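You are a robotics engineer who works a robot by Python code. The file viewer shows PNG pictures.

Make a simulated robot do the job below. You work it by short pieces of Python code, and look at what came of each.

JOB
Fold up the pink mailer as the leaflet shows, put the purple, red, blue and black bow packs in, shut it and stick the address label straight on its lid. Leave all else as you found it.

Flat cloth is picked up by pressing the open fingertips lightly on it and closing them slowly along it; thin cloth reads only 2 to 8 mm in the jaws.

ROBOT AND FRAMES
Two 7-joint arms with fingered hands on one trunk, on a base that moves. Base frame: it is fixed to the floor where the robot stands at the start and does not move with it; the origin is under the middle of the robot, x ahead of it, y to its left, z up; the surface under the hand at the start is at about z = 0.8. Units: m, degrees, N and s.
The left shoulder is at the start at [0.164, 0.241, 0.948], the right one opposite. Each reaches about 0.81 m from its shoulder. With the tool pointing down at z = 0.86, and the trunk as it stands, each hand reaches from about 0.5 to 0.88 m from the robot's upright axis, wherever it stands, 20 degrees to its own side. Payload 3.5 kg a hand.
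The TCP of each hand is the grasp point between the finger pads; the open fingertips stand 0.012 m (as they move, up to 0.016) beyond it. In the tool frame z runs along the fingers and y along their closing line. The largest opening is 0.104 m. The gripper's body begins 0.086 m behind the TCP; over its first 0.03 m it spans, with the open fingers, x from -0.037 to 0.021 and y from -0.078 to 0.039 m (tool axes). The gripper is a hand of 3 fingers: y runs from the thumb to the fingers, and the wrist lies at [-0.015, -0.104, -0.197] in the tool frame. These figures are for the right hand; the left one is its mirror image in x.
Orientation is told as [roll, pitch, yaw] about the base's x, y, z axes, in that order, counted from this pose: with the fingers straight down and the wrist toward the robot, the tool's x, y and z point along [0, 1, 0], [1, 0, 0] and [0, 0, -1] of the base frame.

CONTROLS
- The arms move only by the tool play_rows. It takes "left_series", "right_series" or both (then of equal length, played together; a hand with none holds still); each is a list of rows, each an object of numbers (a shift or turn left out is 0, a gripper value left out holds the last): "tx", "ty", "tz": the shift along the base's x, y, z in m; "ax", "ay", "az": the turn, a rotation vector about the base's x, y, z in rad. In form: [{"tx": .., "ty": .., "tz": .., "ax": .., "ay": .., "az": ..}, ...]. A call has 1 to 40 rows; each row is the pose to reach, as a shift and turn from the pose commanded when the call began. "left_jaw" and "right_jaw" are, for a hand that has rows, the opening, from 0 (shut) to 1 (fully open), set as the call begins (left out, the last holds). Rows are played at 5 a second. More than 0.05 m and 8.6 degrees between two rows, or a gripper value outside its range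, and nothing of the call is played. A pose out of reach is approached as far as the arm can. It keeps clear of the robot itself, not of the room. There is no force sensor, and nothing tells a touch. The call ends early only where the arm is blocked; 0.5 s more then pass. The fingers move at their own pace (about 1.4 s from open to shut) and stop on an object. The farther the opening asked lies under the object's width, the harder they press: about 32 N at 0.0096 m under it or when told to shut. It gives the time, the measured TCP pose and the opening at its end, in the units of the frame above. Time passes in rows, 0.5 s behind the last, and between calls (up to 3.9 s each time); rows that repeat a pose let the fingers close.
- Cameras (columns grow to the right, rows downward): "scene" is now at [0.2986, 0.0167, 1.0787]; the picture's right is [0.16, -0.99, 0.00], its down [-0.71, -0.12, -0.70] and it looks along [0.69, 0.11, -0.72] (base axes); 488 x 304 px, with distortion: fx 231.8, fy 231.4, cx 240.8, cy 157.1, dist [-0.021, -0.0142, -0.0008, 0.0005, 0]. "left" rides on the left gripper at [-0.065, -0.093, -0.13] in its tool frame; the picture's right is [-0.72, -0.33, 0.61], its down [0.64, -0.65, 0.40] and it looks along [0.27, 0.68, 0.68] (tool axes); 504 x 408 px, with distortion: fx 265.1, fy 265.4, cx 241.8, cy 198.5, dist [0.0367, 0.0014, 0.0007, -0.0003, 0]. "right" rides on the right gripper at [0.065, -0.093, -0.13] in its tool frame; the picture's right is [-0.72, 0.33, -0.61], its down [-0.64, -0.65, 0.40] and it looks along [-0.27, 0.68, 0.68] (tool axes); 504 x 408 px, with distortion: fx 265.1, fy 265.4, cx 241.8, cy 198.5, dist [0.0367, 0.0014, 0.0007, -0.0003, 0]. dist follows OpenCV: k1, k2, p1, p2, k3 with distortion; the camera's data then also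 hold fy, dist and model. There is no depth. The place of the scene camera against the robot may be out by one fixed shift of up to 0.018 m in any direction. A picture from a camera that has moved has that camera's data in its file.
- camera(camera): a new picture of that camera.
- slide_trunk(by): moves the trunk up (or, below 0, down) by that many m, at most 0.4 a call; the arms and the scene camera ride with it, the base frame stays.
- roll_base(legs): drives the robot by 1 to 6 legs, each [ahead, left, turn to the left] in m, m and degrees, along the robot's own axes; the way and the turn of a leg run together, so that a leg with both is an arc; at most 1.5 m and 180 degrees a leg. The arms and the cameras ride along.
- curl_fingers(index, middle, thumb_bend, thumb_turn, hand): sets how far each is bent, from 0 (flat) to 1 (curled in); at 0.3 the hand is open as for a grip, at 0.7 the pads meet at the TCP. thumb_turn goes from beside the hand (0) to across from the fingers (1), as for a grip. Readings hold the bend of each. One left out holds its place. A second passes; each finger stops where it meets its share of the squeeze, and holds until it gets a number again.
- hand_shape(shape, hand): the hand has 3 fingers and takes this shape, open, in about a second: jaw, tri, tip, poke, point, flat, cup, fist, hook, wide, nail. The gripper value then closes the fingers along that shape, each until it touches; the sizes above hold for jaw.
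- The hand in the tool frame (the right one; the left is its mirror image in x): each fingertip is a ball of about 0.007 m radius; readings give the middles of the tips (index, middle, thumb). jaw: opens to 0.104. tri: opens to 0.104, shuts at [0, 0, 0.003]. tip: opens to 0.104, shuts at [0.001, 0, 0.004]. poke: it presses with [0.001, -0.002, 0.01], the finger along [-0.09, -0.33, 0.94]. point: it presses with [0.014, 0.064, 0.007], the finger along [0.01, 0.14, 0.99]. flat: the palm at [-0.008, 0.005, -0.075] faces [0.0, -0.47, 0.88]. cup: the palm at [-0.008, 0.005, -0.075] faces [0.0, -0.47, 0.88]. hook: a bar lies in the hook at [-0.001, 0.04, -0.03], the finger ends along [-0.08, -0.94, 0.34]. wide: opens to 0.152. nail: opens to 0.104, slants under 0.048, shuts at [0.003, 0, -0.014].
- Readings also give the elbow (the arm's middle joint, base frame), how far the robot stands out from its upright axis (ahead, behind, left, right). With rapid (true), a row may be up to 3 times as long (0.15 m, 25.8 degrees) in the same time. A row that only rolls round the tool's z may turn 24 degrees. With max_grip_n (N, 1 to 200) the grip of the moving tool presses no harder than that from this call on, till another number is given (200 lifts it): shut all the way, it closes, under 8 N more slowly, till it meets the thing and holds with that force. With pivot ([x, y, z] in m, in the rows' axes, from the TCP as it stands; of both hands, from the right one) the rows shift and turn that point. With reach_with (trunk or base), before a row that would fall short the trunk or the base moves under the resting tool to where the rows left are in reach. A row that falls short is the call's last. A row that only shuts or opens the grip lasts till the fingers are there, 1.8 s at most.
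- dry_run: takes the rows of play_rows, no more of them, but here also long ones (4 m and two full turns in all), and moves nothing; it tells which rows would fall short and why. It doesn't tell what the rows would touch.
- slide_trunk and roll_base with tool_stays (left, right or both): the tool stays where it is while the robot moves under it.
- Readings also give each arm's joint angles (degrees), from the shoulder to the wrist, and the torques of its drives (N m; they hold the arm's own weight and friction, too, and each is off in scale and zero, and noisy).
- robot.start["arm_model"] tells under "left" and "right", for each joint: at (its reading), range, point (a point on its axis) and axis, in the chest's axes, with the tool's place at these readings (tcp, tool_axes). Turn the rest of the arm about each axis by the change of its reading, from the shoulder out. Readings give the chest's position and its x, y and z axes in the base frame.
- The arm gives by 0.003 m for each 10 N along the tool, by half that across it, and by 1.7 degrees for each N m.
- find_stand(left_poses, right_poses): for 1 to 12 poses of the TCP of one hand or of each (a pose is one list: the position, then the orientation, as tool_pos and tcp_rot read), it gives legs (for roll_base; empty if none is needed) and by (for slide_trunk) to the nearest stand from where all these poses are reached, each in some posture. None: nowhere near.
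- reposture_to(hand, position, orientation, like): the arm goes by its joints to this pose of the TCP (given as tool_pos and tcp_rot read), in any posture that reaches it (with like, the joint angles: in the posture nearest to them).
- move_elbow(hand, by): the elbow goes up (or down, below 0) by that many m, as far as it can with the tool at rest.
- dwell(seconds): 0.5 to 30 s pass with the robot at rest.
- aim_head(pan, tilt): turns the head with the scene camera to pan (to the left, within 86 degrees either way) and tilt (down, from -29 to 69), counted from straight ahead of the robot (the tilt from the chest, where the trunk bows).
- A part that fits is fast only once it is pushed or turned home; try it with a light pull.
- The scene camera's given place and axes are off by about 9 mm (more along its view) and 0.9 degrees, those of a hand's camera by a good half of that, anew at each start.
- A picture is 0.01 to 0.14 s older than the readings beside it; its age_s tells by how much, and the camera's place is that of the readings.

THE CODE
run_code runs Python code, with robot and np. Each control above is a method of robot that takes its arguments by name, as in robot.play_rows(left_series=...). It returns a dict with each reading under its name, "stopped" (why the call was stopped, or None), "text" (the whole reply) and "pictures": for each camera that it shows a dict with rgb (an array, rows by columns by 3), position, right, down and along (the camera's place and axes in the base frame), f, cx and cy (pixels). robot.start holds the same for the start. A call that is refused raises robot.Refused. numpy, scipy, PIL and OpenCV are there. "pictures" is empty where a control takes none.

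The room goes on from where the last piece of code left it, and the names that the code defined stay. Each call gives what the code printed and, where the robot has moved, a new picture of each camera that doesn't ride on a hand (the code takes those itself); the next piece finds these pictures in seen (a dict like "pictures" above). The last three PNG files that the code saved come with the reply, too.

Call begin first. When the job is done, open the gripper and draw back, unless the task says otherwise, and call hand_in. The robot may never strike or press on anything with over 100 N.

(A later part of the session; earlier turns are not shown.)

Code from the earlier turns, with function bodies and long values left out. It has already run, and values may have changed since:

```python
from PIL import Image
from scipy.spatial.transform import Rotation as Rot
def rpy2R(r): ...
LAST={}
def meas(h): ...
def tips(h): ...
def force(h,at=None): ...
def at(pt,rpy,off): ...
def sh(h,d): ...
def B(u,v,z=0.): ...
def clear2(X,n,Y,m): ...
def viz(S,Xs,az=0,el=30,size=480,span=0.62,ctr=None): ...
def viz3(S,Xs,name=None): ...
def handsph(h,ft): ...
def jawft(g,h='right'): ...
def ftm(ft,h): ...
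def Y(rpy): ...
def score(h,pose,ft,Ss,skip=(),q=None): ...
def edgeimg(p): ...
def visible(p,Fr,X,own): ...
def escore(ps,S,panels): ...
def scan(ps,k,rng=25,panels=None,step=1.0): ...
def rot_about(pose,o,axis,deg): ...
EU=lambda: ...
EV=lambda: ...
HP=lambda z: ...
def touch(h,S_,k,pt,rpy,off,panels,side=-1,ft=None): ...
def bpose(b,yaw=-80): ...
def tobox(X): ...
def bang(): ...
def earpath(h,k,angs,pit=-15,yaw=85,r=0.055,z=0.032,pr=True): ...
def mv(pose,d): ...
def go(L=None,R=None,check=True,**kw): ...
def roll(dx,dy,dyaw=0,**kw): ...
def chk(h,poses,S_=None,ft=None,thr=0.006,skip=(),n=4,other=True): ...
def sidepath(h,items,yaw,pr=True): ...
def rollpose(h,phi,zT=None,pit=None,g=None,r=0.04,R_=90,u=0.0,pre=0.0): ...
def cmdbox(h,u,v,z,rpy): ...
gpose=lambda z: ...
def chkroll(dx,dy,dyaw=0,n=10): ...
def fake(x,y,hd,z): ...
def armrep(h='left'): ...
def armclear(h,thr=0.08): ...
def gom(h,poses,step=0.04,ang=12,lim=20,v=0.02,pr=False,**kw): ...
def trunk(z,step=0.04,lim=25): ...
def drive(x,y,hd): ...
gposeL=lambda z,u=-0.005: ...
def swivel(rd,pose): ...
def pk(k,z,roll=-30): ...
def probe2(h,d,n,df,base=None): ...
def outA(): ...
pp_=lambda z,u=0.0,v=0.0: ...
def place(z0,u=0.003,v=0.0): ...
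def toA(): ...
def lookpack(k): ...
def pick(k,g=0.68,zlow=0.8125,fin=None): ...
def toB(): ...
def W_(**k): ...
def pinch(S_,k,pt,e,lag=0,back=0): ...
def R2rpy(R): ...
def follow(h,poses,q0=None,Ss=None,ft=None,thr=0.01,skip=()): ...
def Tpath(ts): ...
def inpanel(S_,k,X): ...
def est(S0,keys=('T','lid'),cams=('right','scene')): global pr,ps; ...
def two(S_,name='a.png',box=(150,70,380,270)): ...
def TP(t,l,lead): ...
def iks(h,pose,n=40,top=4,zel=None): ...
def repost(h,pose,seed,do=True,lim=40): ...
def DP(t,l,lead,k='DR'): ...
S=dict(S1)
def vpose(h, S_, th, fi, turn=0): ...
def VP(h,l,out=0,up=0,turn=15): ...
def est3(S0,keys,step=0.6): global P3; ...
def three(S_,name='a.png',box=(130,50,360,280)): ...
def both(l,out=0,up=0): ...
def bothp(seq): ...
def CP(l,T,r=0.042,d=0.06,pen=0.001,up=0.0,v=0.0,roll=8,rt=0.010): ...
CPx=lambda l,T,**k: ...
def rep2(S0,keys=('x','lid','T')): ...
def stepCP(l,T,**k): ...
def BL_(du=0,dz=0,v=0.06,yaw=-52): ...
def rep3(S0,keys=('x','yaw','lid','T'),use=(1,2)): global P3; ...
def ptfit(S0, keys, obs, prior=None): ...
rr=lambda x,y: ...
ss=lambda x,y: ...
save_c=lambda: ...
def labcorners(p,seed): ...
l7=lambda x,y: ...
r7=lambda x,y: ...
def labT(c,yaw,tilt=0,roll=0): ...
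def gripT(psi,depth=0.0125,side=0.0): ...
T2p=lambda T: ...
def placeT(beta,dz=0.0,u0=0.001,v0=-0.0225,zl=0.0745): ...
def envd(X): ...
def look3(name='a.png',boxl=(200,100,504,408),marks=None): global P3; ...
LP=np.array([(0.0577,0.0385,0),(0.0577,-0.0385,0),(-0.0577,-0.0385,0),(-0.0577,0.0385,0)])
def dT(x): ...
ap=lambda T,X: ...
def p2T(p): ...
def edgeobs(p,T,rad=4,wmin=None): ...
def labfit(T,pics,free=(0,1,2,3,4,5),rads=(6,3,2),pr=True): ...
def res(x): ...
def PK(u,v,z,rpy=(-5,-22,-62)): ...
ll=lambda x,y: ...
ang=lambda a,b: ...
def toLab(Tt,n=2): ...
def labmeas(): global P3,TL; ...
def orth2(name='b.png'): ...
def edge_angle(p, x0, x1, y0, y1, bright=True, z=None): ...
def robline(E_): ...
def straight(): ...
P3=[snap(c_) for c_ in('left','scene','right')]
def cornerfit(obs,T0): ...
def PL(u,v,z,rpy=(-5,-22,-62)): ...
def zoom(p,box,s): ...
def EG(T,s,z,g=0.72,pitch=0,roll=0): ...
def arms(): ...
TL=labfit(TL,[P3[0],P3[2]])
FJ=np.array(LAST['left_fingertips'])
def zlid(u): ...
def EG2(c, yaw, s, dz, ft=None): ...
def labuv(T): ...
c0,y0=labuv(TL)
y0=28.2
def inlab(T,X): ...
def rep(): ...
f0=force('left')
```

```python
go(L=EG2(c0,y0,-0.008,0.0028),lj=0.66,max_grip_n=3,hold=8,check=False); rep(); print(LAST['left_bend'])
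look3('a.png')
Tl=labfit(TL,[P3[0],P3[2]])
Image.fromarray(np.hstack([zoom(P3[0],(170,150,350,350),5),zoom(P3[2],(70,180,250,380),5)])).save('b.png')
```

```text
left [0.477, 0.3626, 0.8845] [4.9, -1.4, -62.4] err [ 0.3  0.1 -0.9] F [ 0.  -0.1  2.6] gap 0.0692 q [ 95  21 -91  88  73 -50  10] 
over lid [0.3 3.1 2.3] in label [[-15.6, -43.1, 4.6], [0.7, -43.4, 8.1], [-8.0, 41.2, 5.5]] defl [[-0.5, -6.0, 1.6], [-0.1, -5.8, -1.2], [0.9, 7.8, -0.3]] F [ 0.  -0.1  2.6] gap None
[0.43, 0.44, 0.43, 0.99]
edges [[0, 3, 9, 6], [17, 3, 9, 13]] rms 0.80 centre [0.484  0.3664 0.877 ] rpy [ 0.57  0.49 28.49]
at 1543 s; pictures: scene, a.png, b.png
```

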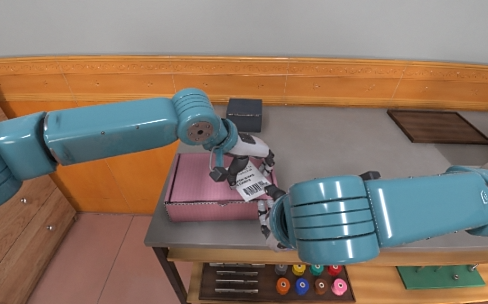

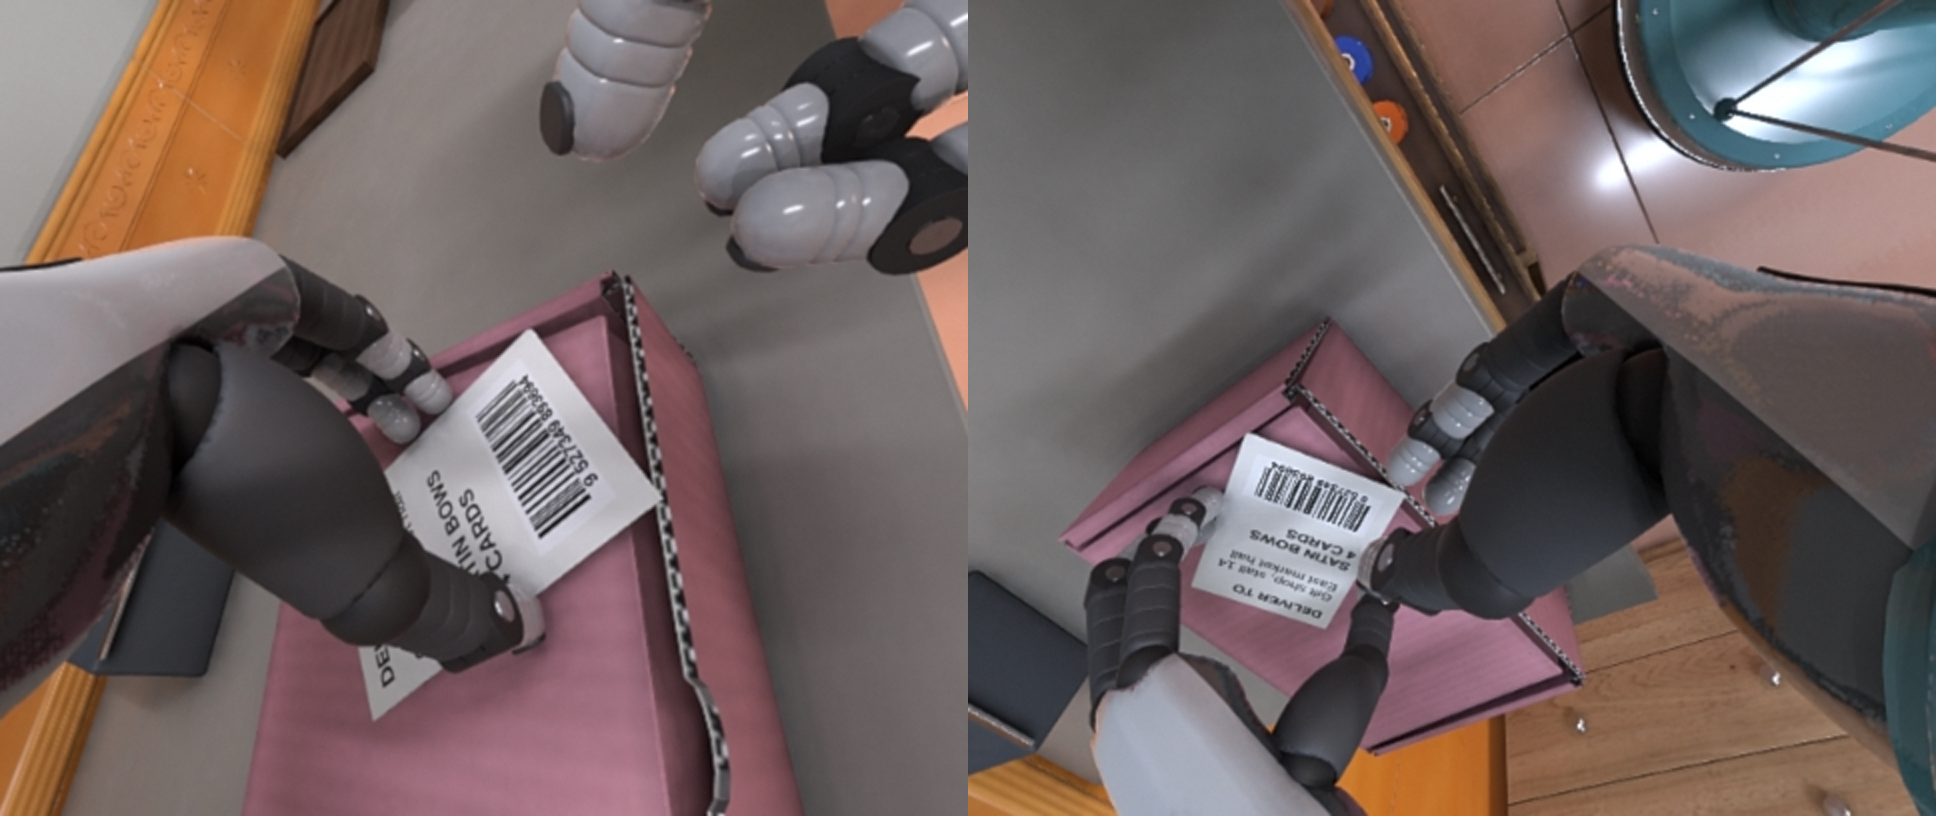

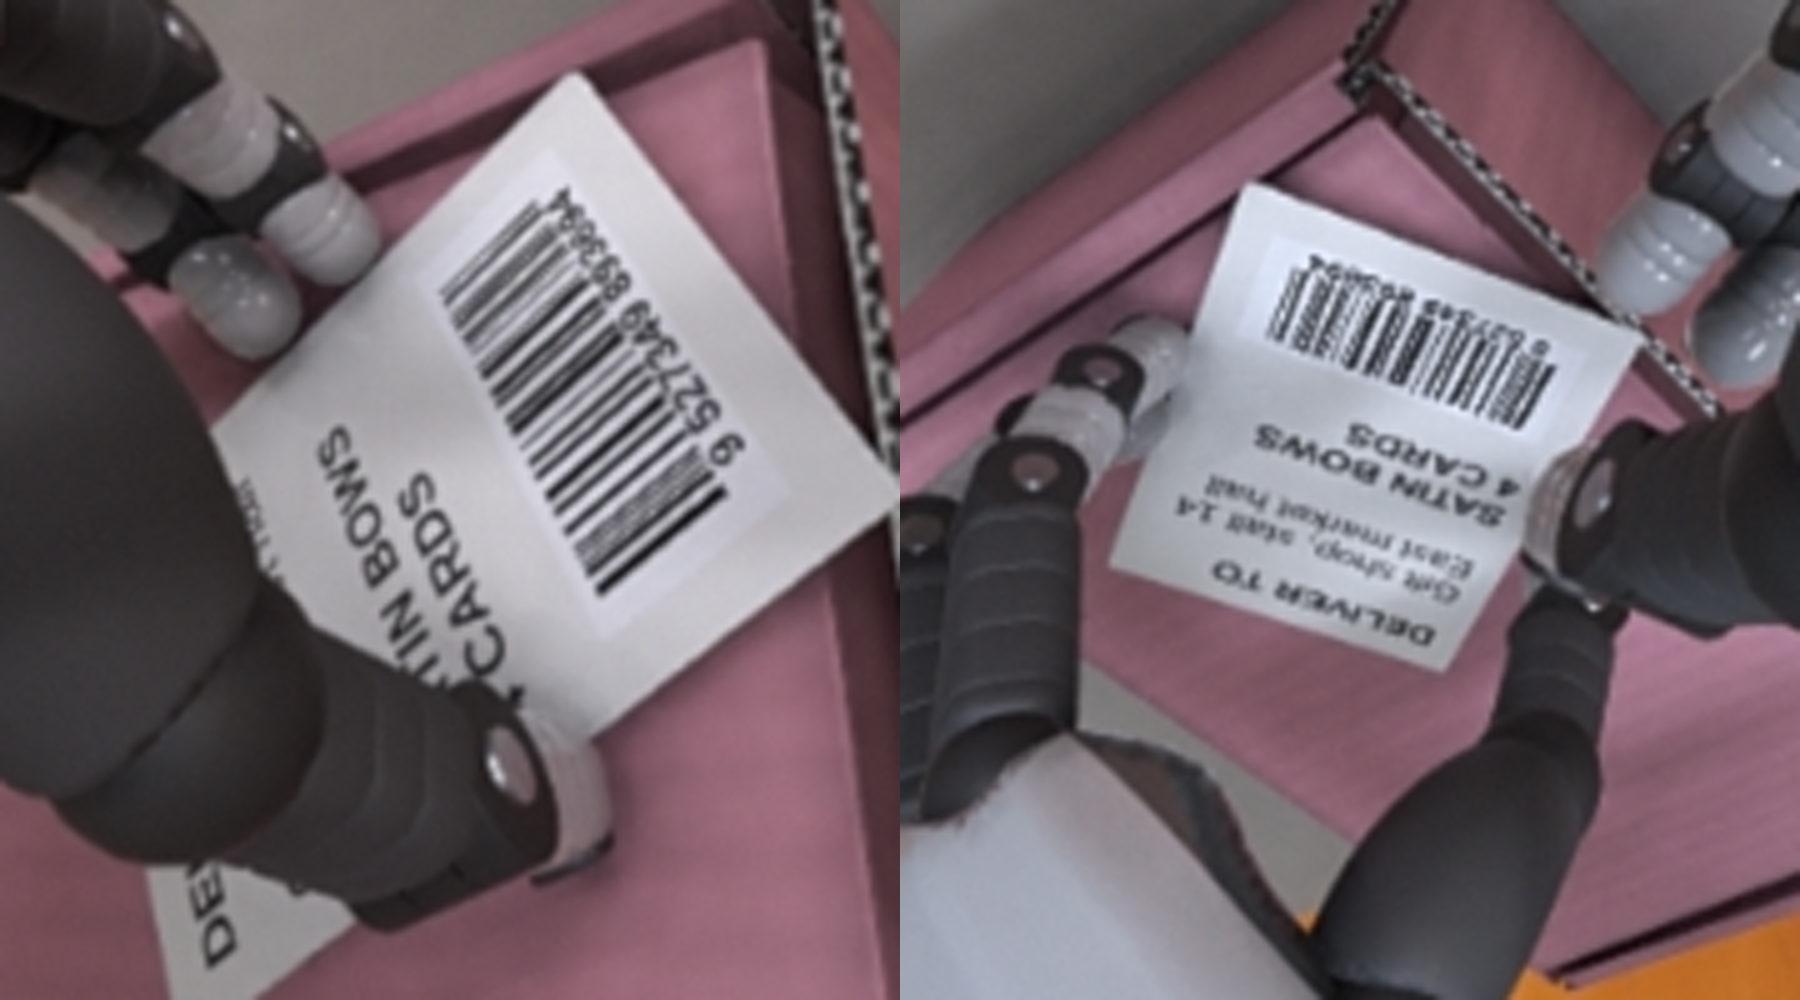

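```python
TL=labfit(TL,[P3[2]],free=(0,1,5)); Tr0=TL.copy()
def Tm(h='left'):
    T=np.eye(4); T[:3,3],T[:3,:3]=meas(h); return T
H0=Tm()
c1=c0+np.array([-0.003,0.001]); y1=y0-3
go(L=EG2(c1,y1,-0.008,0.0035),v=0.002,w=1,check=False); rep()
look3('a.png')
Tp=Tm()@np.linalg.inv(H0)@Tr0; print('pred',np.round(Tp[:3,3],4),np.round(Rot.from_matrix(Tp[:3,:3]).as_euler('xyz',degrees=True),2))
Ta=labfit(Tp,[P3[2]],free=(0,1,5),rads=(8,6,3,2)); Tb=labfit(Tr0,[P3[2]],free=(0,1,5),rads=(8,6,3,2))
```

```text
edges [[17, 3, 10, 13]] rms 0.15 centre [0.485  0.3683 0.8751] rpy [-0.38 -0.11 27.8 ]
left [0.4735, 0.3635, 0.8838] [4.8, -1.0, -65.0] err [ 0.1 -0.4 -2.1] F [-0.1  0.1  0.5] gap 0.0698 q [ 95  21 -90  88  75 -50   6] 
over lid [0.8 2.3 2.2] in label [[-20.3, -39.2, 4.8], [-3.9, -41.8, 7.1], [-10.4, 43.9, 5.3]] defl [[-0.7, -7.7, 0.4], [-0.1, -5.8, -1.2], [-0.2, 7.0, -0.6]] F [-0.1  0.1  0.5] gap None
pred [0.4817 0.3688 0.8744] [ 0.02 -0.01 25.2 ]
edges [[16, 3, 8, 11]] rms 0.40 centre [0.4839 0.3698 0.8744] rpy [ 0.02 -0.01 26.99]
edges [[16, 3, 8, 11]] rms 0.31 centre [0.4831 0.3693 0.8751] rpy [-0.38 -0.12 26.79]
at 1544 s; pictures: scene, a.png
```

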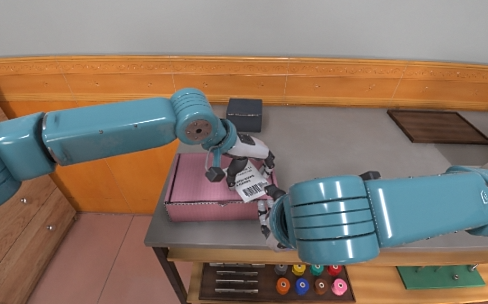

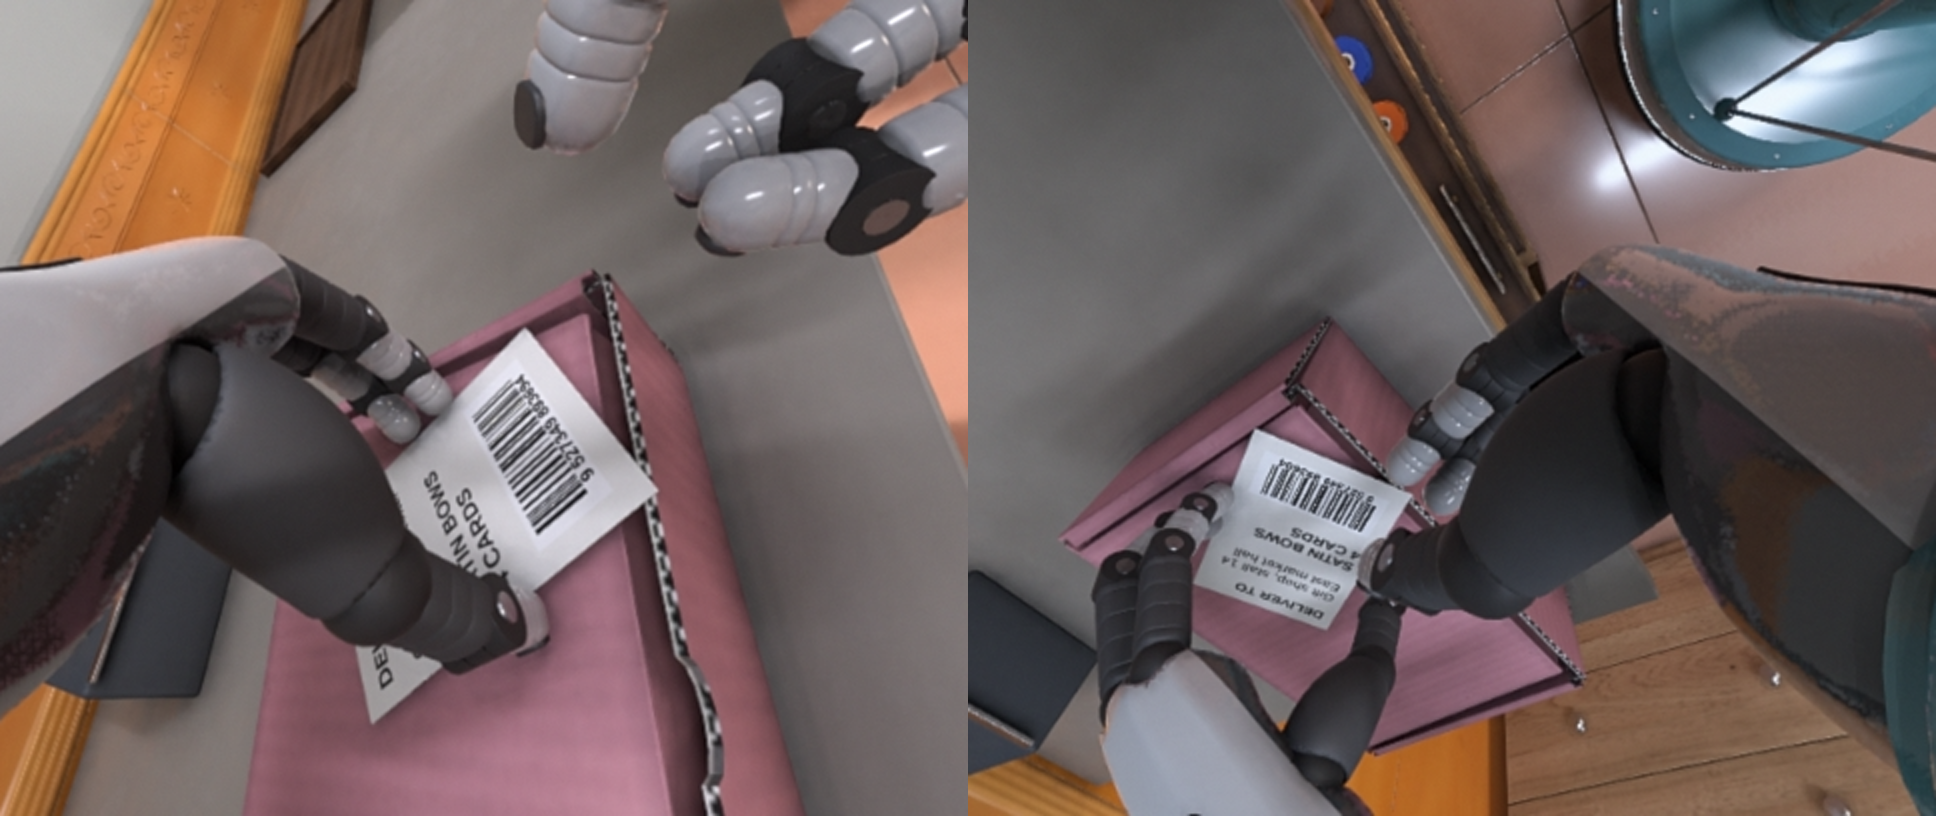

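```python
def uc(y,un=-0.087): return un+0.0577*np.cos(np.radians(y))+0.0385*abs(np.sin(np.radians(y)))
G2=np.linalg.inv(H0)@Tr0
def inhand():
    T=labfit(Tm()@G2,[P3[0]],free=(0,1,5),rads=(6,3,2),pr=False); d=np.linalg.inv(Tm()@G2)@T
    print('slip in hand (mm,deg)',np.round(d[:2,3]*1000,1),round(np.degrees(np.arctan2(d[1,0],d[0,0])),2),'label uv,yaw',np.round(labuv(T)[0],4),round(labuv(T)[1],2)); return T
inhand()
for y,v in ((20,-0.052),(14,-0.048)):
    go(L=EG2([uc(y),v],y,-0.008,0.0042),v=0.002,w=1.2,check=False); rep()
    look3('a.png'); T=inhand()
```

```text
slip in hand (mm,deg) [ 0.  -1.6] 1.24 label uv,yaw [-0.0164 -0.0562] 26.59
left [0.47, 0.3674, 0.8856] [5.2, -1.3, -70.6] err [-0.3 -0.1 -0.8] F [-0.   0.2  0.5] gap 0.069 q [ 94  22 -89  88  80 -50  -3] 
over lid [3.1 4.7 3.8] in label [[-25.5, -33.2, 6.9], [-9.4, -37.3, 9.2], [-7.5, 48.6, 6.9]] defl [[-0.7, -7.7, 0.4], [-0.1, -5.8, -1.2], [-0.2, 7.0, -0.6]] F [-0.   0.2  0.5] gap None
slip in hand (mm,deg) [ 1.8 -4.2] 6.57 label uv,yaw [-0.0169 -0.055 ] 26.33
left [0.4699, 0.3726, 0.8851] [5.6, -0.8, -76.3] err [ 2.1  0.2 -1.2] F [ 0.5 -0.   0.1] gap 0.0693 q [ 94  23 -89  86  86 -50 -14] 
over lid [2.4 4.1 3.5] in label [[-27.0, -27.1, 6.0], [-11.4, -32.9, 8.5], [-1.5, 52.5, 6.8]] defl [[-0.7, -7.7, 0.4], [-0.1, -5.8, -1.2], [-0.8, 7.1, -0.7]] F [ 0.5 -0.   0.1] gap None
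slip in hand (mm,deg) [-2.5  2.8] -2.72 label uv,yaw [-0.0229 -0.0452] 11.34
at 1547 s; pictures: scene, a.png
```

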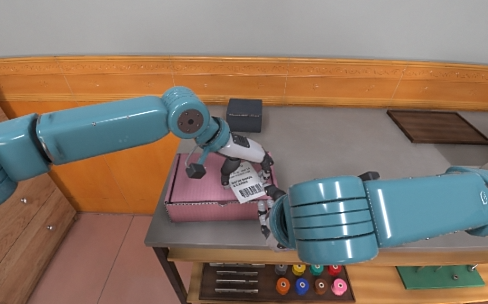

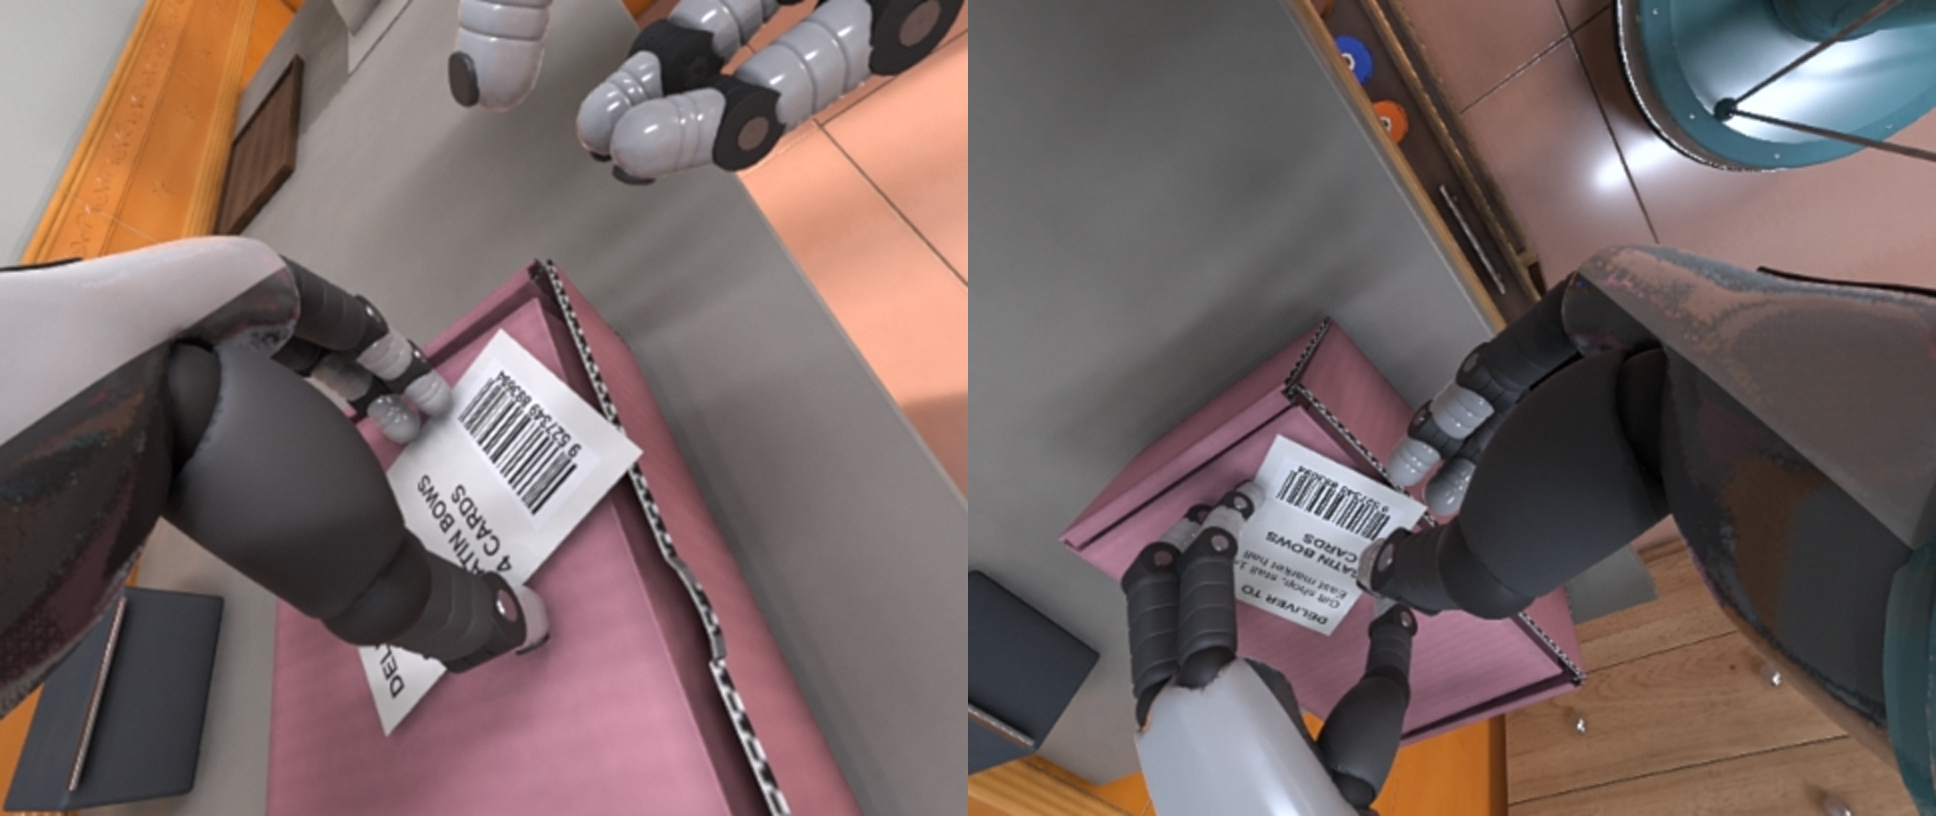

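```python
T0=cornerfit([(P3[0],2,ll(501,330)),(P3[0],3,ll(643,453)),(P3[0],0,ll(388,736)),(P3[2],2,rr(1276,434)),(P3[2],0,rr(1330,636)),(P3[2],3,rr(1428,512))],TL)
TL=labfit(T0,[P3[0],P3[2]])
print(np.round([tobox(x) for x in ap(TL,LP)],4)); rep()
T1=labfit(TL,[P3[0]])
print(np.round([tobox(x) for x in ap(T1,LP)],4))
Image.fromarray(np.hstack([zoom(P3[0],(170,150,350,350),5),zoom(P3[2],(70,180,250,380),5)])).save('b.png')
```

```text
[ 0.6 -1.3 -0.1 -0.1  0.1  1.6  0.  -0.4 -1.6 -0.4 -0.7 -0.3]
edges [[4, 3, 8, 12], [11, 3, 8, 10]] rms 0.68 centre [0.4792 0.3728 0.8776] rpy [ 1.91 -0.29 23.34]
[[ 0.0179  0.0075  0.0772]
 [ 0.0486 -0.0631  0.0747]
 [-0.0572 -0.1091  0.0741]
 [-0.0879 -0.0385  0.0766]]
over lid [2.4 4.1 3.5] in label [[-21.2, -35.4, 4.9], [-5.2, -39.9, 7.5], [-2.0, 45.9, 2.5]] defl [[-0.7, -7.7, 0.4], [-0.1, -5.8, -1.2], [-0.8, 7.1, -0.7]] F [ 0.5 -0.   0.1] gap None
edges [[5, 2, 8, 12]] rms 0.24 centre [0.4802 0.372  0.8768] rpy [ 0.85 -1.19 23.6 ]
[[ 0.0186  0.0069  0.0766]
 [ 0.0496 -0.0635  0.0754]
 [-0.056  -0.11    0.0731]
 [-0.087  -0.0395  0.0742]]
at 1547 s; pictures: b.png
```

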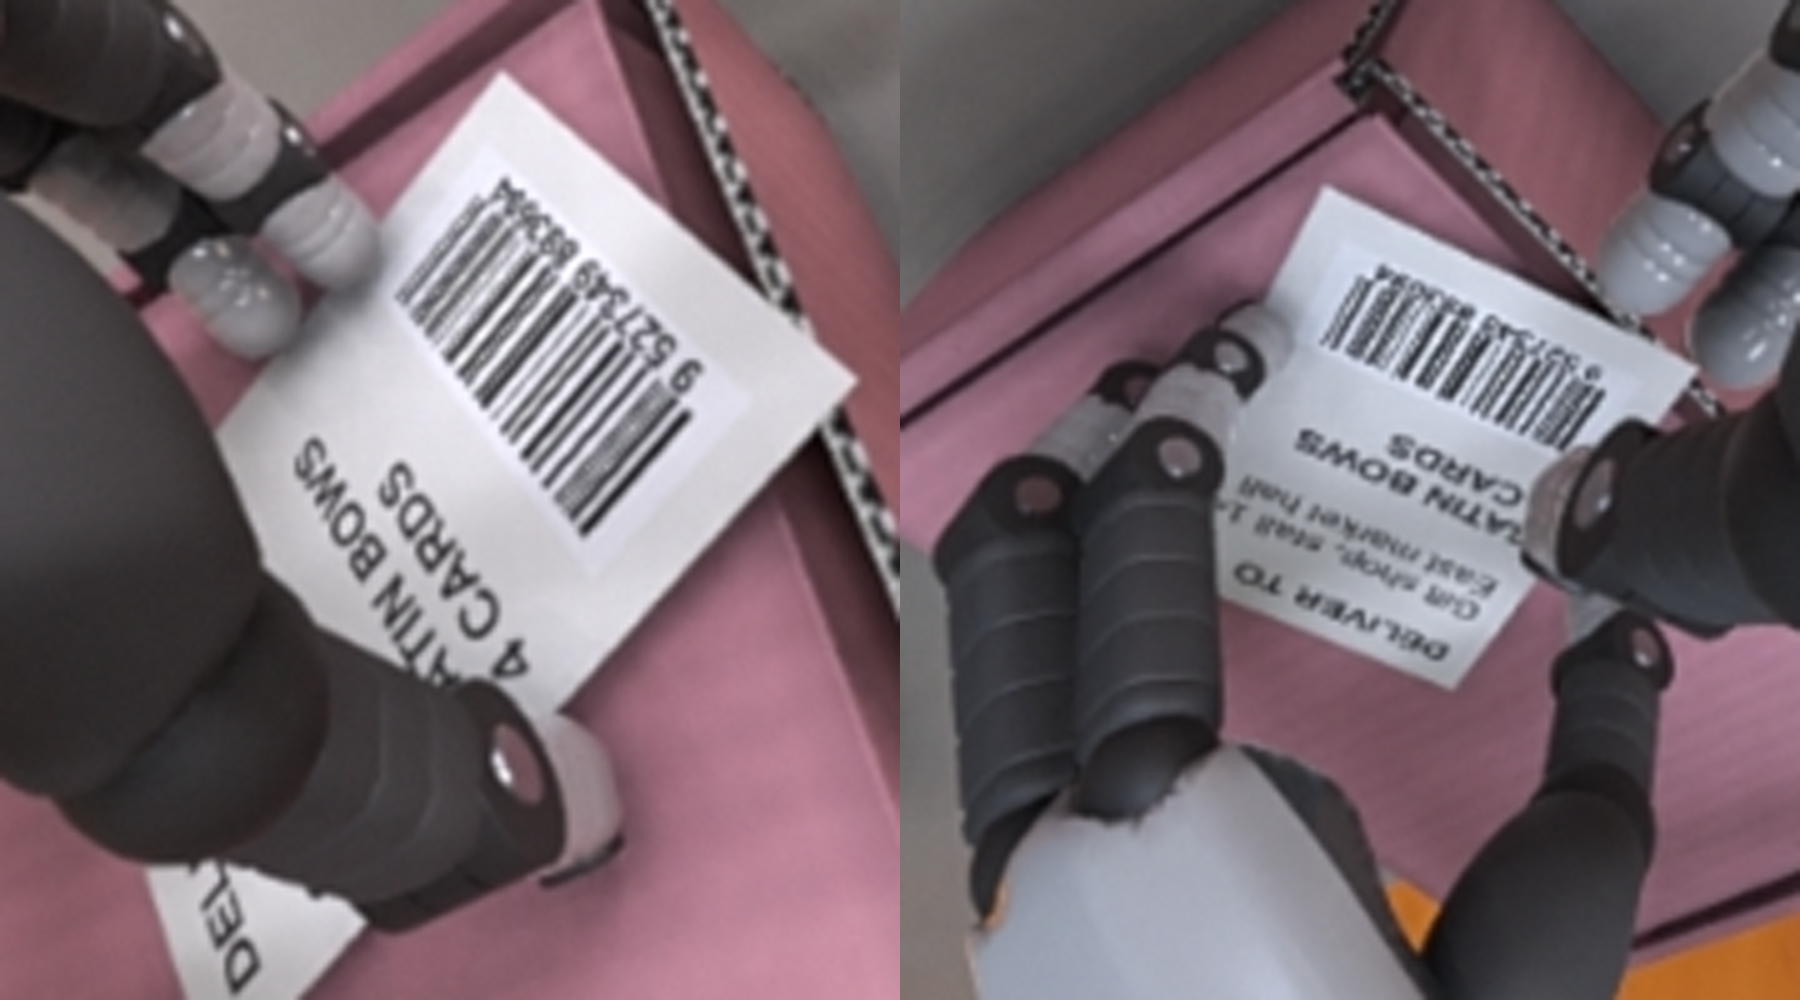

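```python
TL=T1.copy(); c0,y0=labuv(TL); c0=c0+np.array([-0.0004,0.0004])
go(L=sh('left',[0,0,0.004]),lj=0.77,hold=4,max_grip_n=10,check=False,quiet=True)
FJ=np.array(LAST['left_fingertips']); print(FJ.tolist(),LAST['left_finger_gap'])
FJ0=np.array([[-0.0056,0.0472,0.0036],[0.0105,0.0472,0.0040],[0,-0.0485,0.0033]])
def over():
    p,R=meas('left'); b=np.array([tobox(x) for x in p+FJ0@R.T]); return (b[:,2]-0.007-zlid(b[:,0]))
DZ=0.0
def goE(c,y,s,tgt,it=3,**kw):
    global DZ
    go(L=EG2(c,y,s,tgt+DZ,FJ0),quiet=True,check=False,**kw)
    for i in range(it):
        e=over().mean()-tgt
        if abs(e)<0.0004: break
        DZ-=0.7*e; go(L=EG2(c,y,s,tgt+DZ,FJ0),quiet=True,check=False)
    print('DZ %.1f'%(DZ*1000),'over',np.round(over()*1000,1),end=' '); rep()
goE(c0,y0,-0.021,0.008,v=0.003,w=2)
look3('a.png'); TL=labfit(TL,[P3[0]],free=(0,1,5)); rep()
```

```text
[[-0.006, 0.0467, 0.0045], [0.0109, 0.0475, 0.0038], [-0.0005, -0.049, 0.003]] 0.081
DZ 1.9 over [8.9 8.9 8.1] over lid [8.  9.2 8.4] in label [[-28.1, -47.0, 11.3], [-11.2, -47.8, 12.9], [-22.4, 48.7, 8.5]] defl [[0.0, 0.0, 0.0], [0.0, 0.0, 0.0], [0.0, 0.0, 0.0]] F [-0.1  0.4  0.4] gap None
edges [[10, 7, 7, 9]] rms 0.78 centre [0.4798 0.3741 0.8769] rpy [ 0.85 -1.19 23.97]
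over lid [8.  9.2 8.4] in label [[-28.9, -48.8, 11.3], [-12.0, -49.7, 12.9], [-22.6, 46.8, 8.5]] defl [[0.0, 0.0, 0.0], [0.0, 0.0, 0.0], [0.0, 0.0, 0.0]] F [-0.1  0.4  0.4] gap None
at 1551 s; pictures: scene, a.png
```

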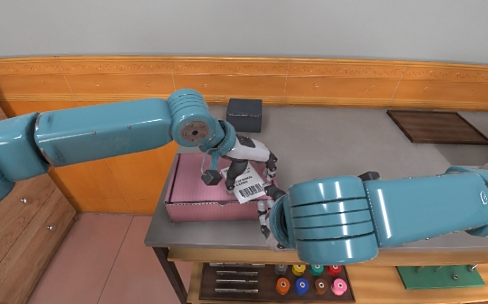

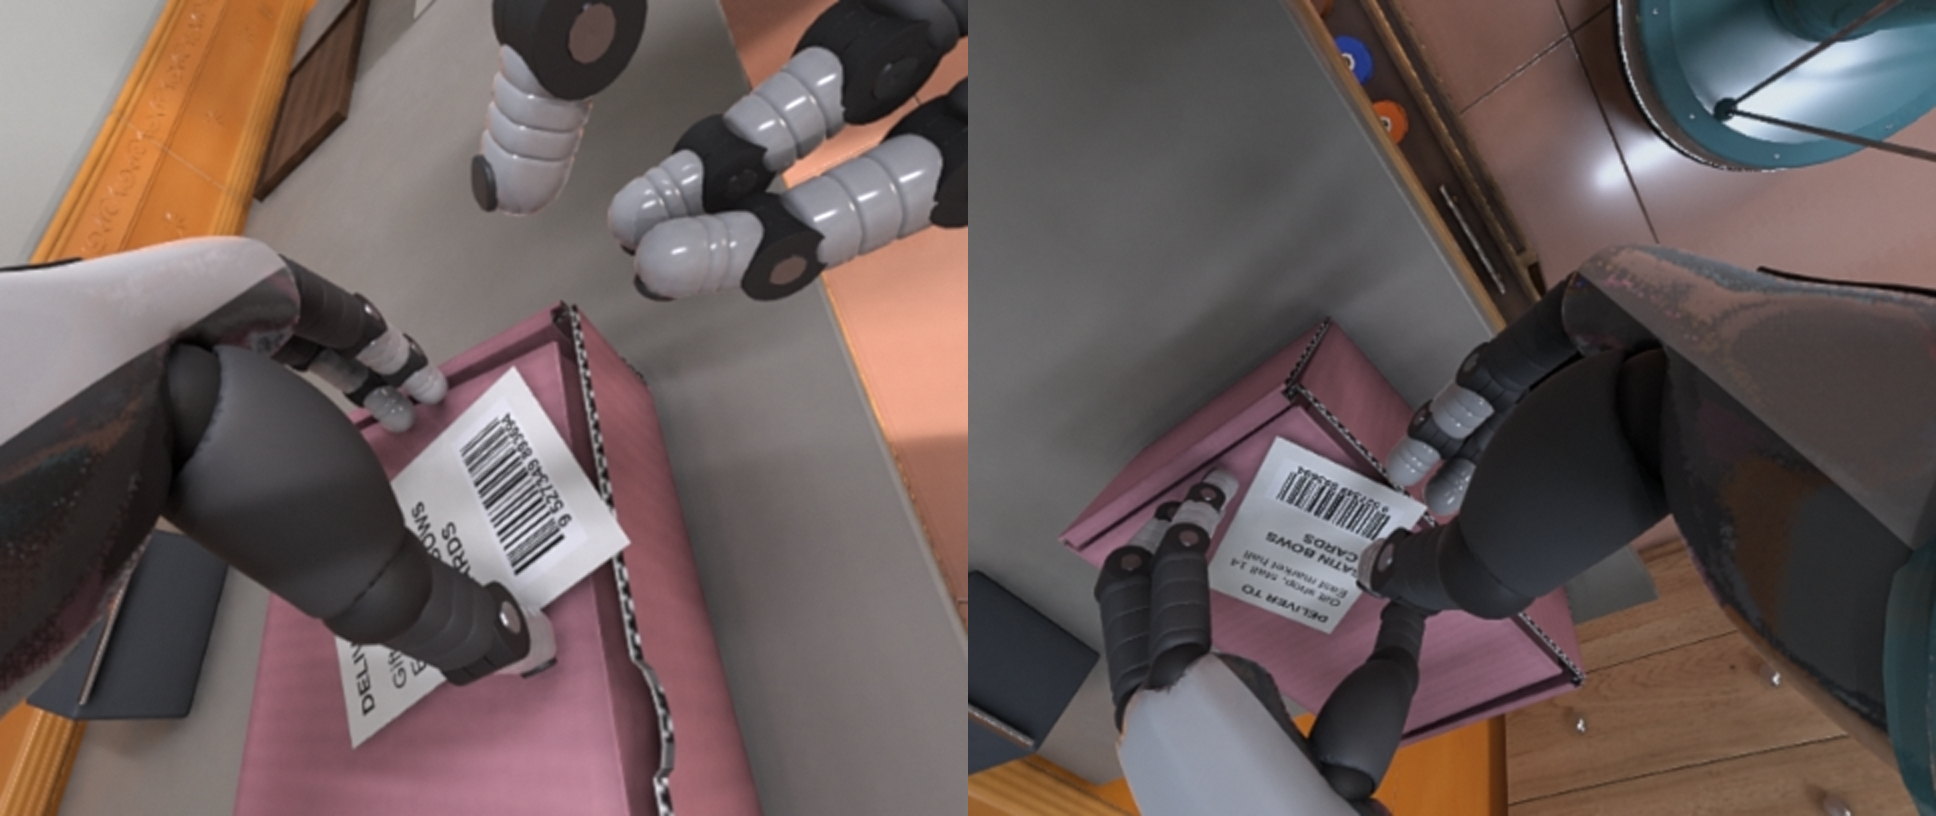

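```python
Tq=labfit(TL,[P3[0]]); print(np.round([tobox(x) for x in ap(Tq,LP)],4))
Tq=labfit(TL,[P3[0],P3[2]]); print(np.round([tobox(x) for x in ap(Tq,LP)],4))
TL=Tq; c0,y0=labuv(TL)
goE(c0,y0,-0.021,0.004,v=0.002)
goE(c0,y0,-0.021,0.0008,v=0.001)
look3('a.png')
```

```text
edges [[10, 6, 6, 8]] rms 0.16 centre [0.4807 0.3739 0.876 ] rpy [-0.1  -0.35 23.4 ]
[[ 0.0193  0.0087  0.0743]
 [ 0.0501 -0.0619  0.0745]
 [-0.0557 -0.108   0.0738]
 [-0.0865 -0.0374  0.0736]]
edges [[9, 7, 5, 8], [14, 7, 9, 8]] rms 0.43 centre [0.4799 0.3742 0.8764] rpy [-0.22 -0.24 22.79]
[[ 0.0192  0.0086  0.0745]
 [ 0.0492 -0.0623  0.0748]
 [-0.0571 -0.1073  0.0743]
 [-0.0871 -0.0364  0.074 ]]
DZ 0.4 over [5.  5.1 4.3] over lid [4.1 5.3 4.6] in label [[-28.2, -46.1, 6.4], [-11.4, -46.8, 8.3], [-23.0, 49.6, 5.6]] defl [[0.0, 0.0, 0.0], [0.0, 0.0, 0.0], [0.0, 0.0, 0.0]] F [0.3 0.2 0.2] gap None
DZ -2.8 over [1.2 1.2 1.2] over lid [0.3 1.4 1.5] in label [[-29.3, -48.2, 2.6], [-12.5, -49.0, 4.5], [-23.3, 47.8, 2.6]] defl [[0.0, 0.0, 0.0], [0.0, 0.0, 0.0], [0.3, -0.3, -0.1]] F [-0.9  2.5  9.5] gap None
at 1556 s; pictures: scene, a.png
```

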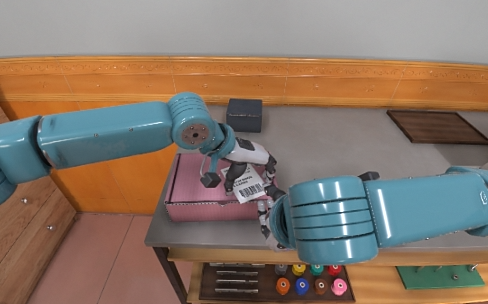

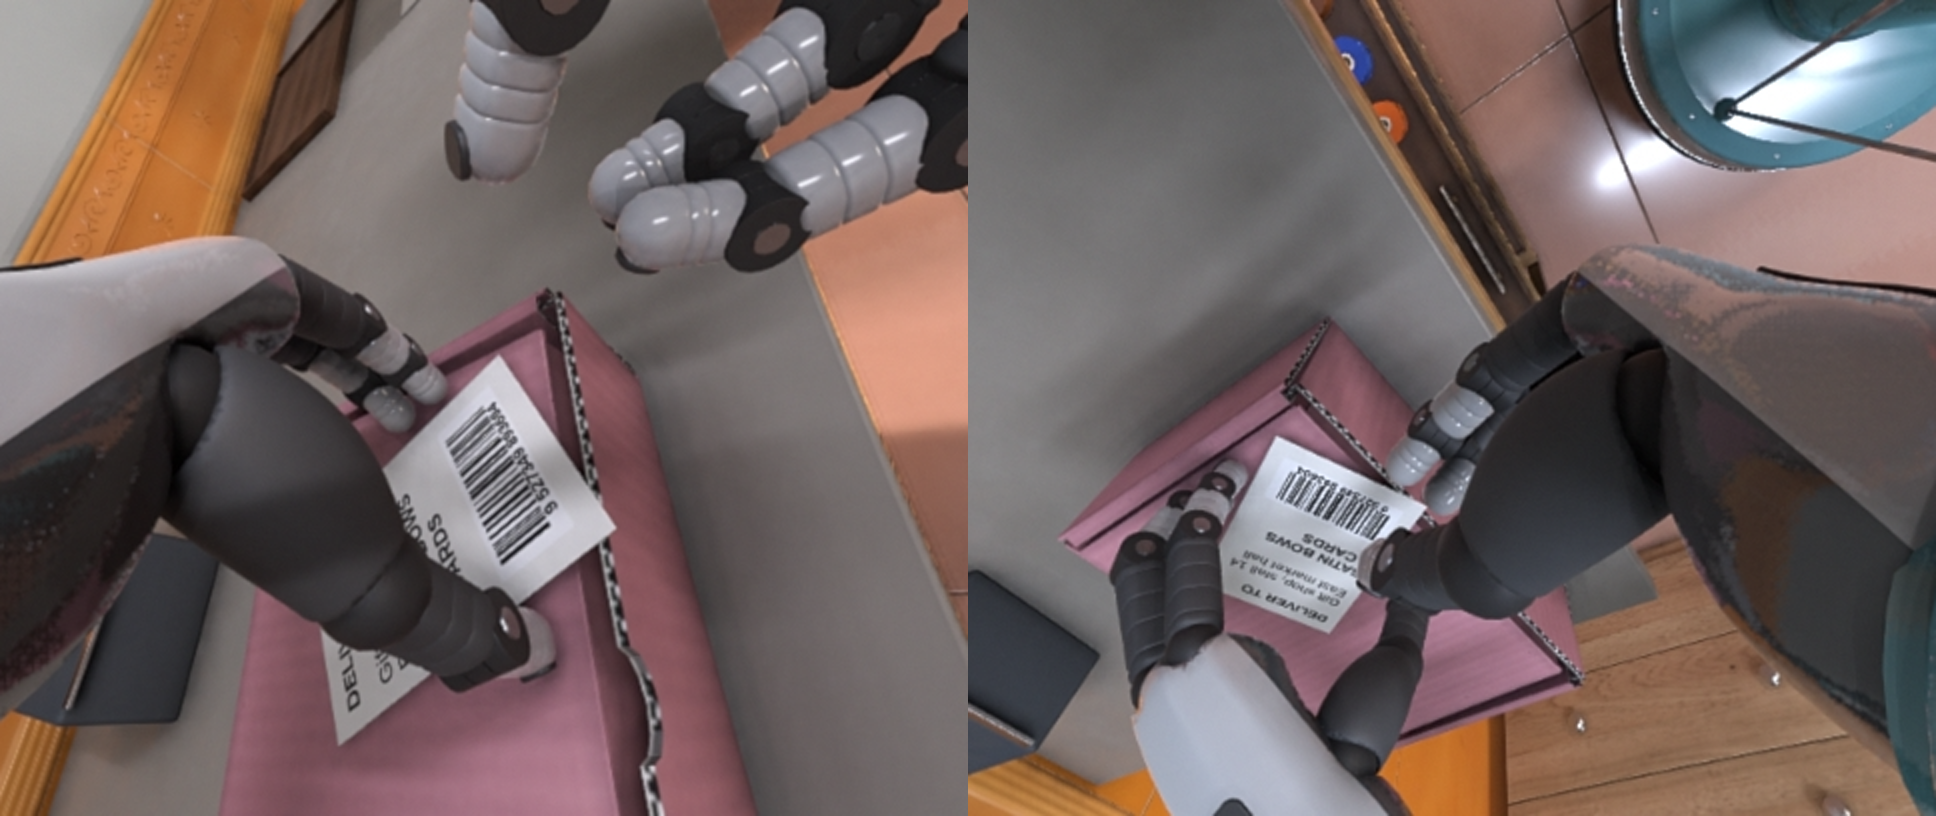

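```python
for dz in (0.0,0.001,0.0018,0.0025,0.003):
    go(L=EG2(c0,y0,-0.021,dz,FJ0),quiet=True,check=False); print(dz,np.round(over()*1000,1),np.round(force('left'),1))
    if force('left')[2]<1.6: break
DZE=dz
go(L=EG2(c0,y0,-0.021,DZE,FJ0),lj=0.62,max_grip_n=3,hold=10,check=False); print(np.round(over()*1000,1)); rep()
look3('a.png')
Image.fromarray(np.hstack([zoom(P3[0],(170,150,350,350),5),zoom(P3[2],(70,180,250,380),5)])).save('b.png')
```

```text
0.0 [1.1 1.1 1.1] [0.5 0.6 4.6]
0.001 [1.5 1.5 1.5] [0.6 1.1 4. ]
0.0018 [2.  2.1 1.8] [0.4 1.3 2.7]
0.0025 [1.8 1.9 1.6] [0.6 1.4 2.6]
0.003 [2.1 2.1 2. ] [1.3 0.5 2.8]
left [0.4587, 0.3625, 0.8851] [4.0, -1.4, -67.4] err [-0.4 -2.4  0.5] F [-0.3 -0.1  4.6] gap 0.0665 q [ 94  23 -90  91  77 -49   5] 
[3.5 3.5 3.5]
over lid [3.3 2.7 3. ] in label [[-30.1, -42.8, 5.4], [-12.8, -41.9, 5.6], [-23.7, 37.2, 4.2]] defl [[-0.2, -6.6, -0.7], [0.2, -8.3, 1.0], [0.5, 9.1, 0.8]] F [-0.3 -0.1  4.6] gap None
at 1561 s; pictures: scene, a.png, b.png
```

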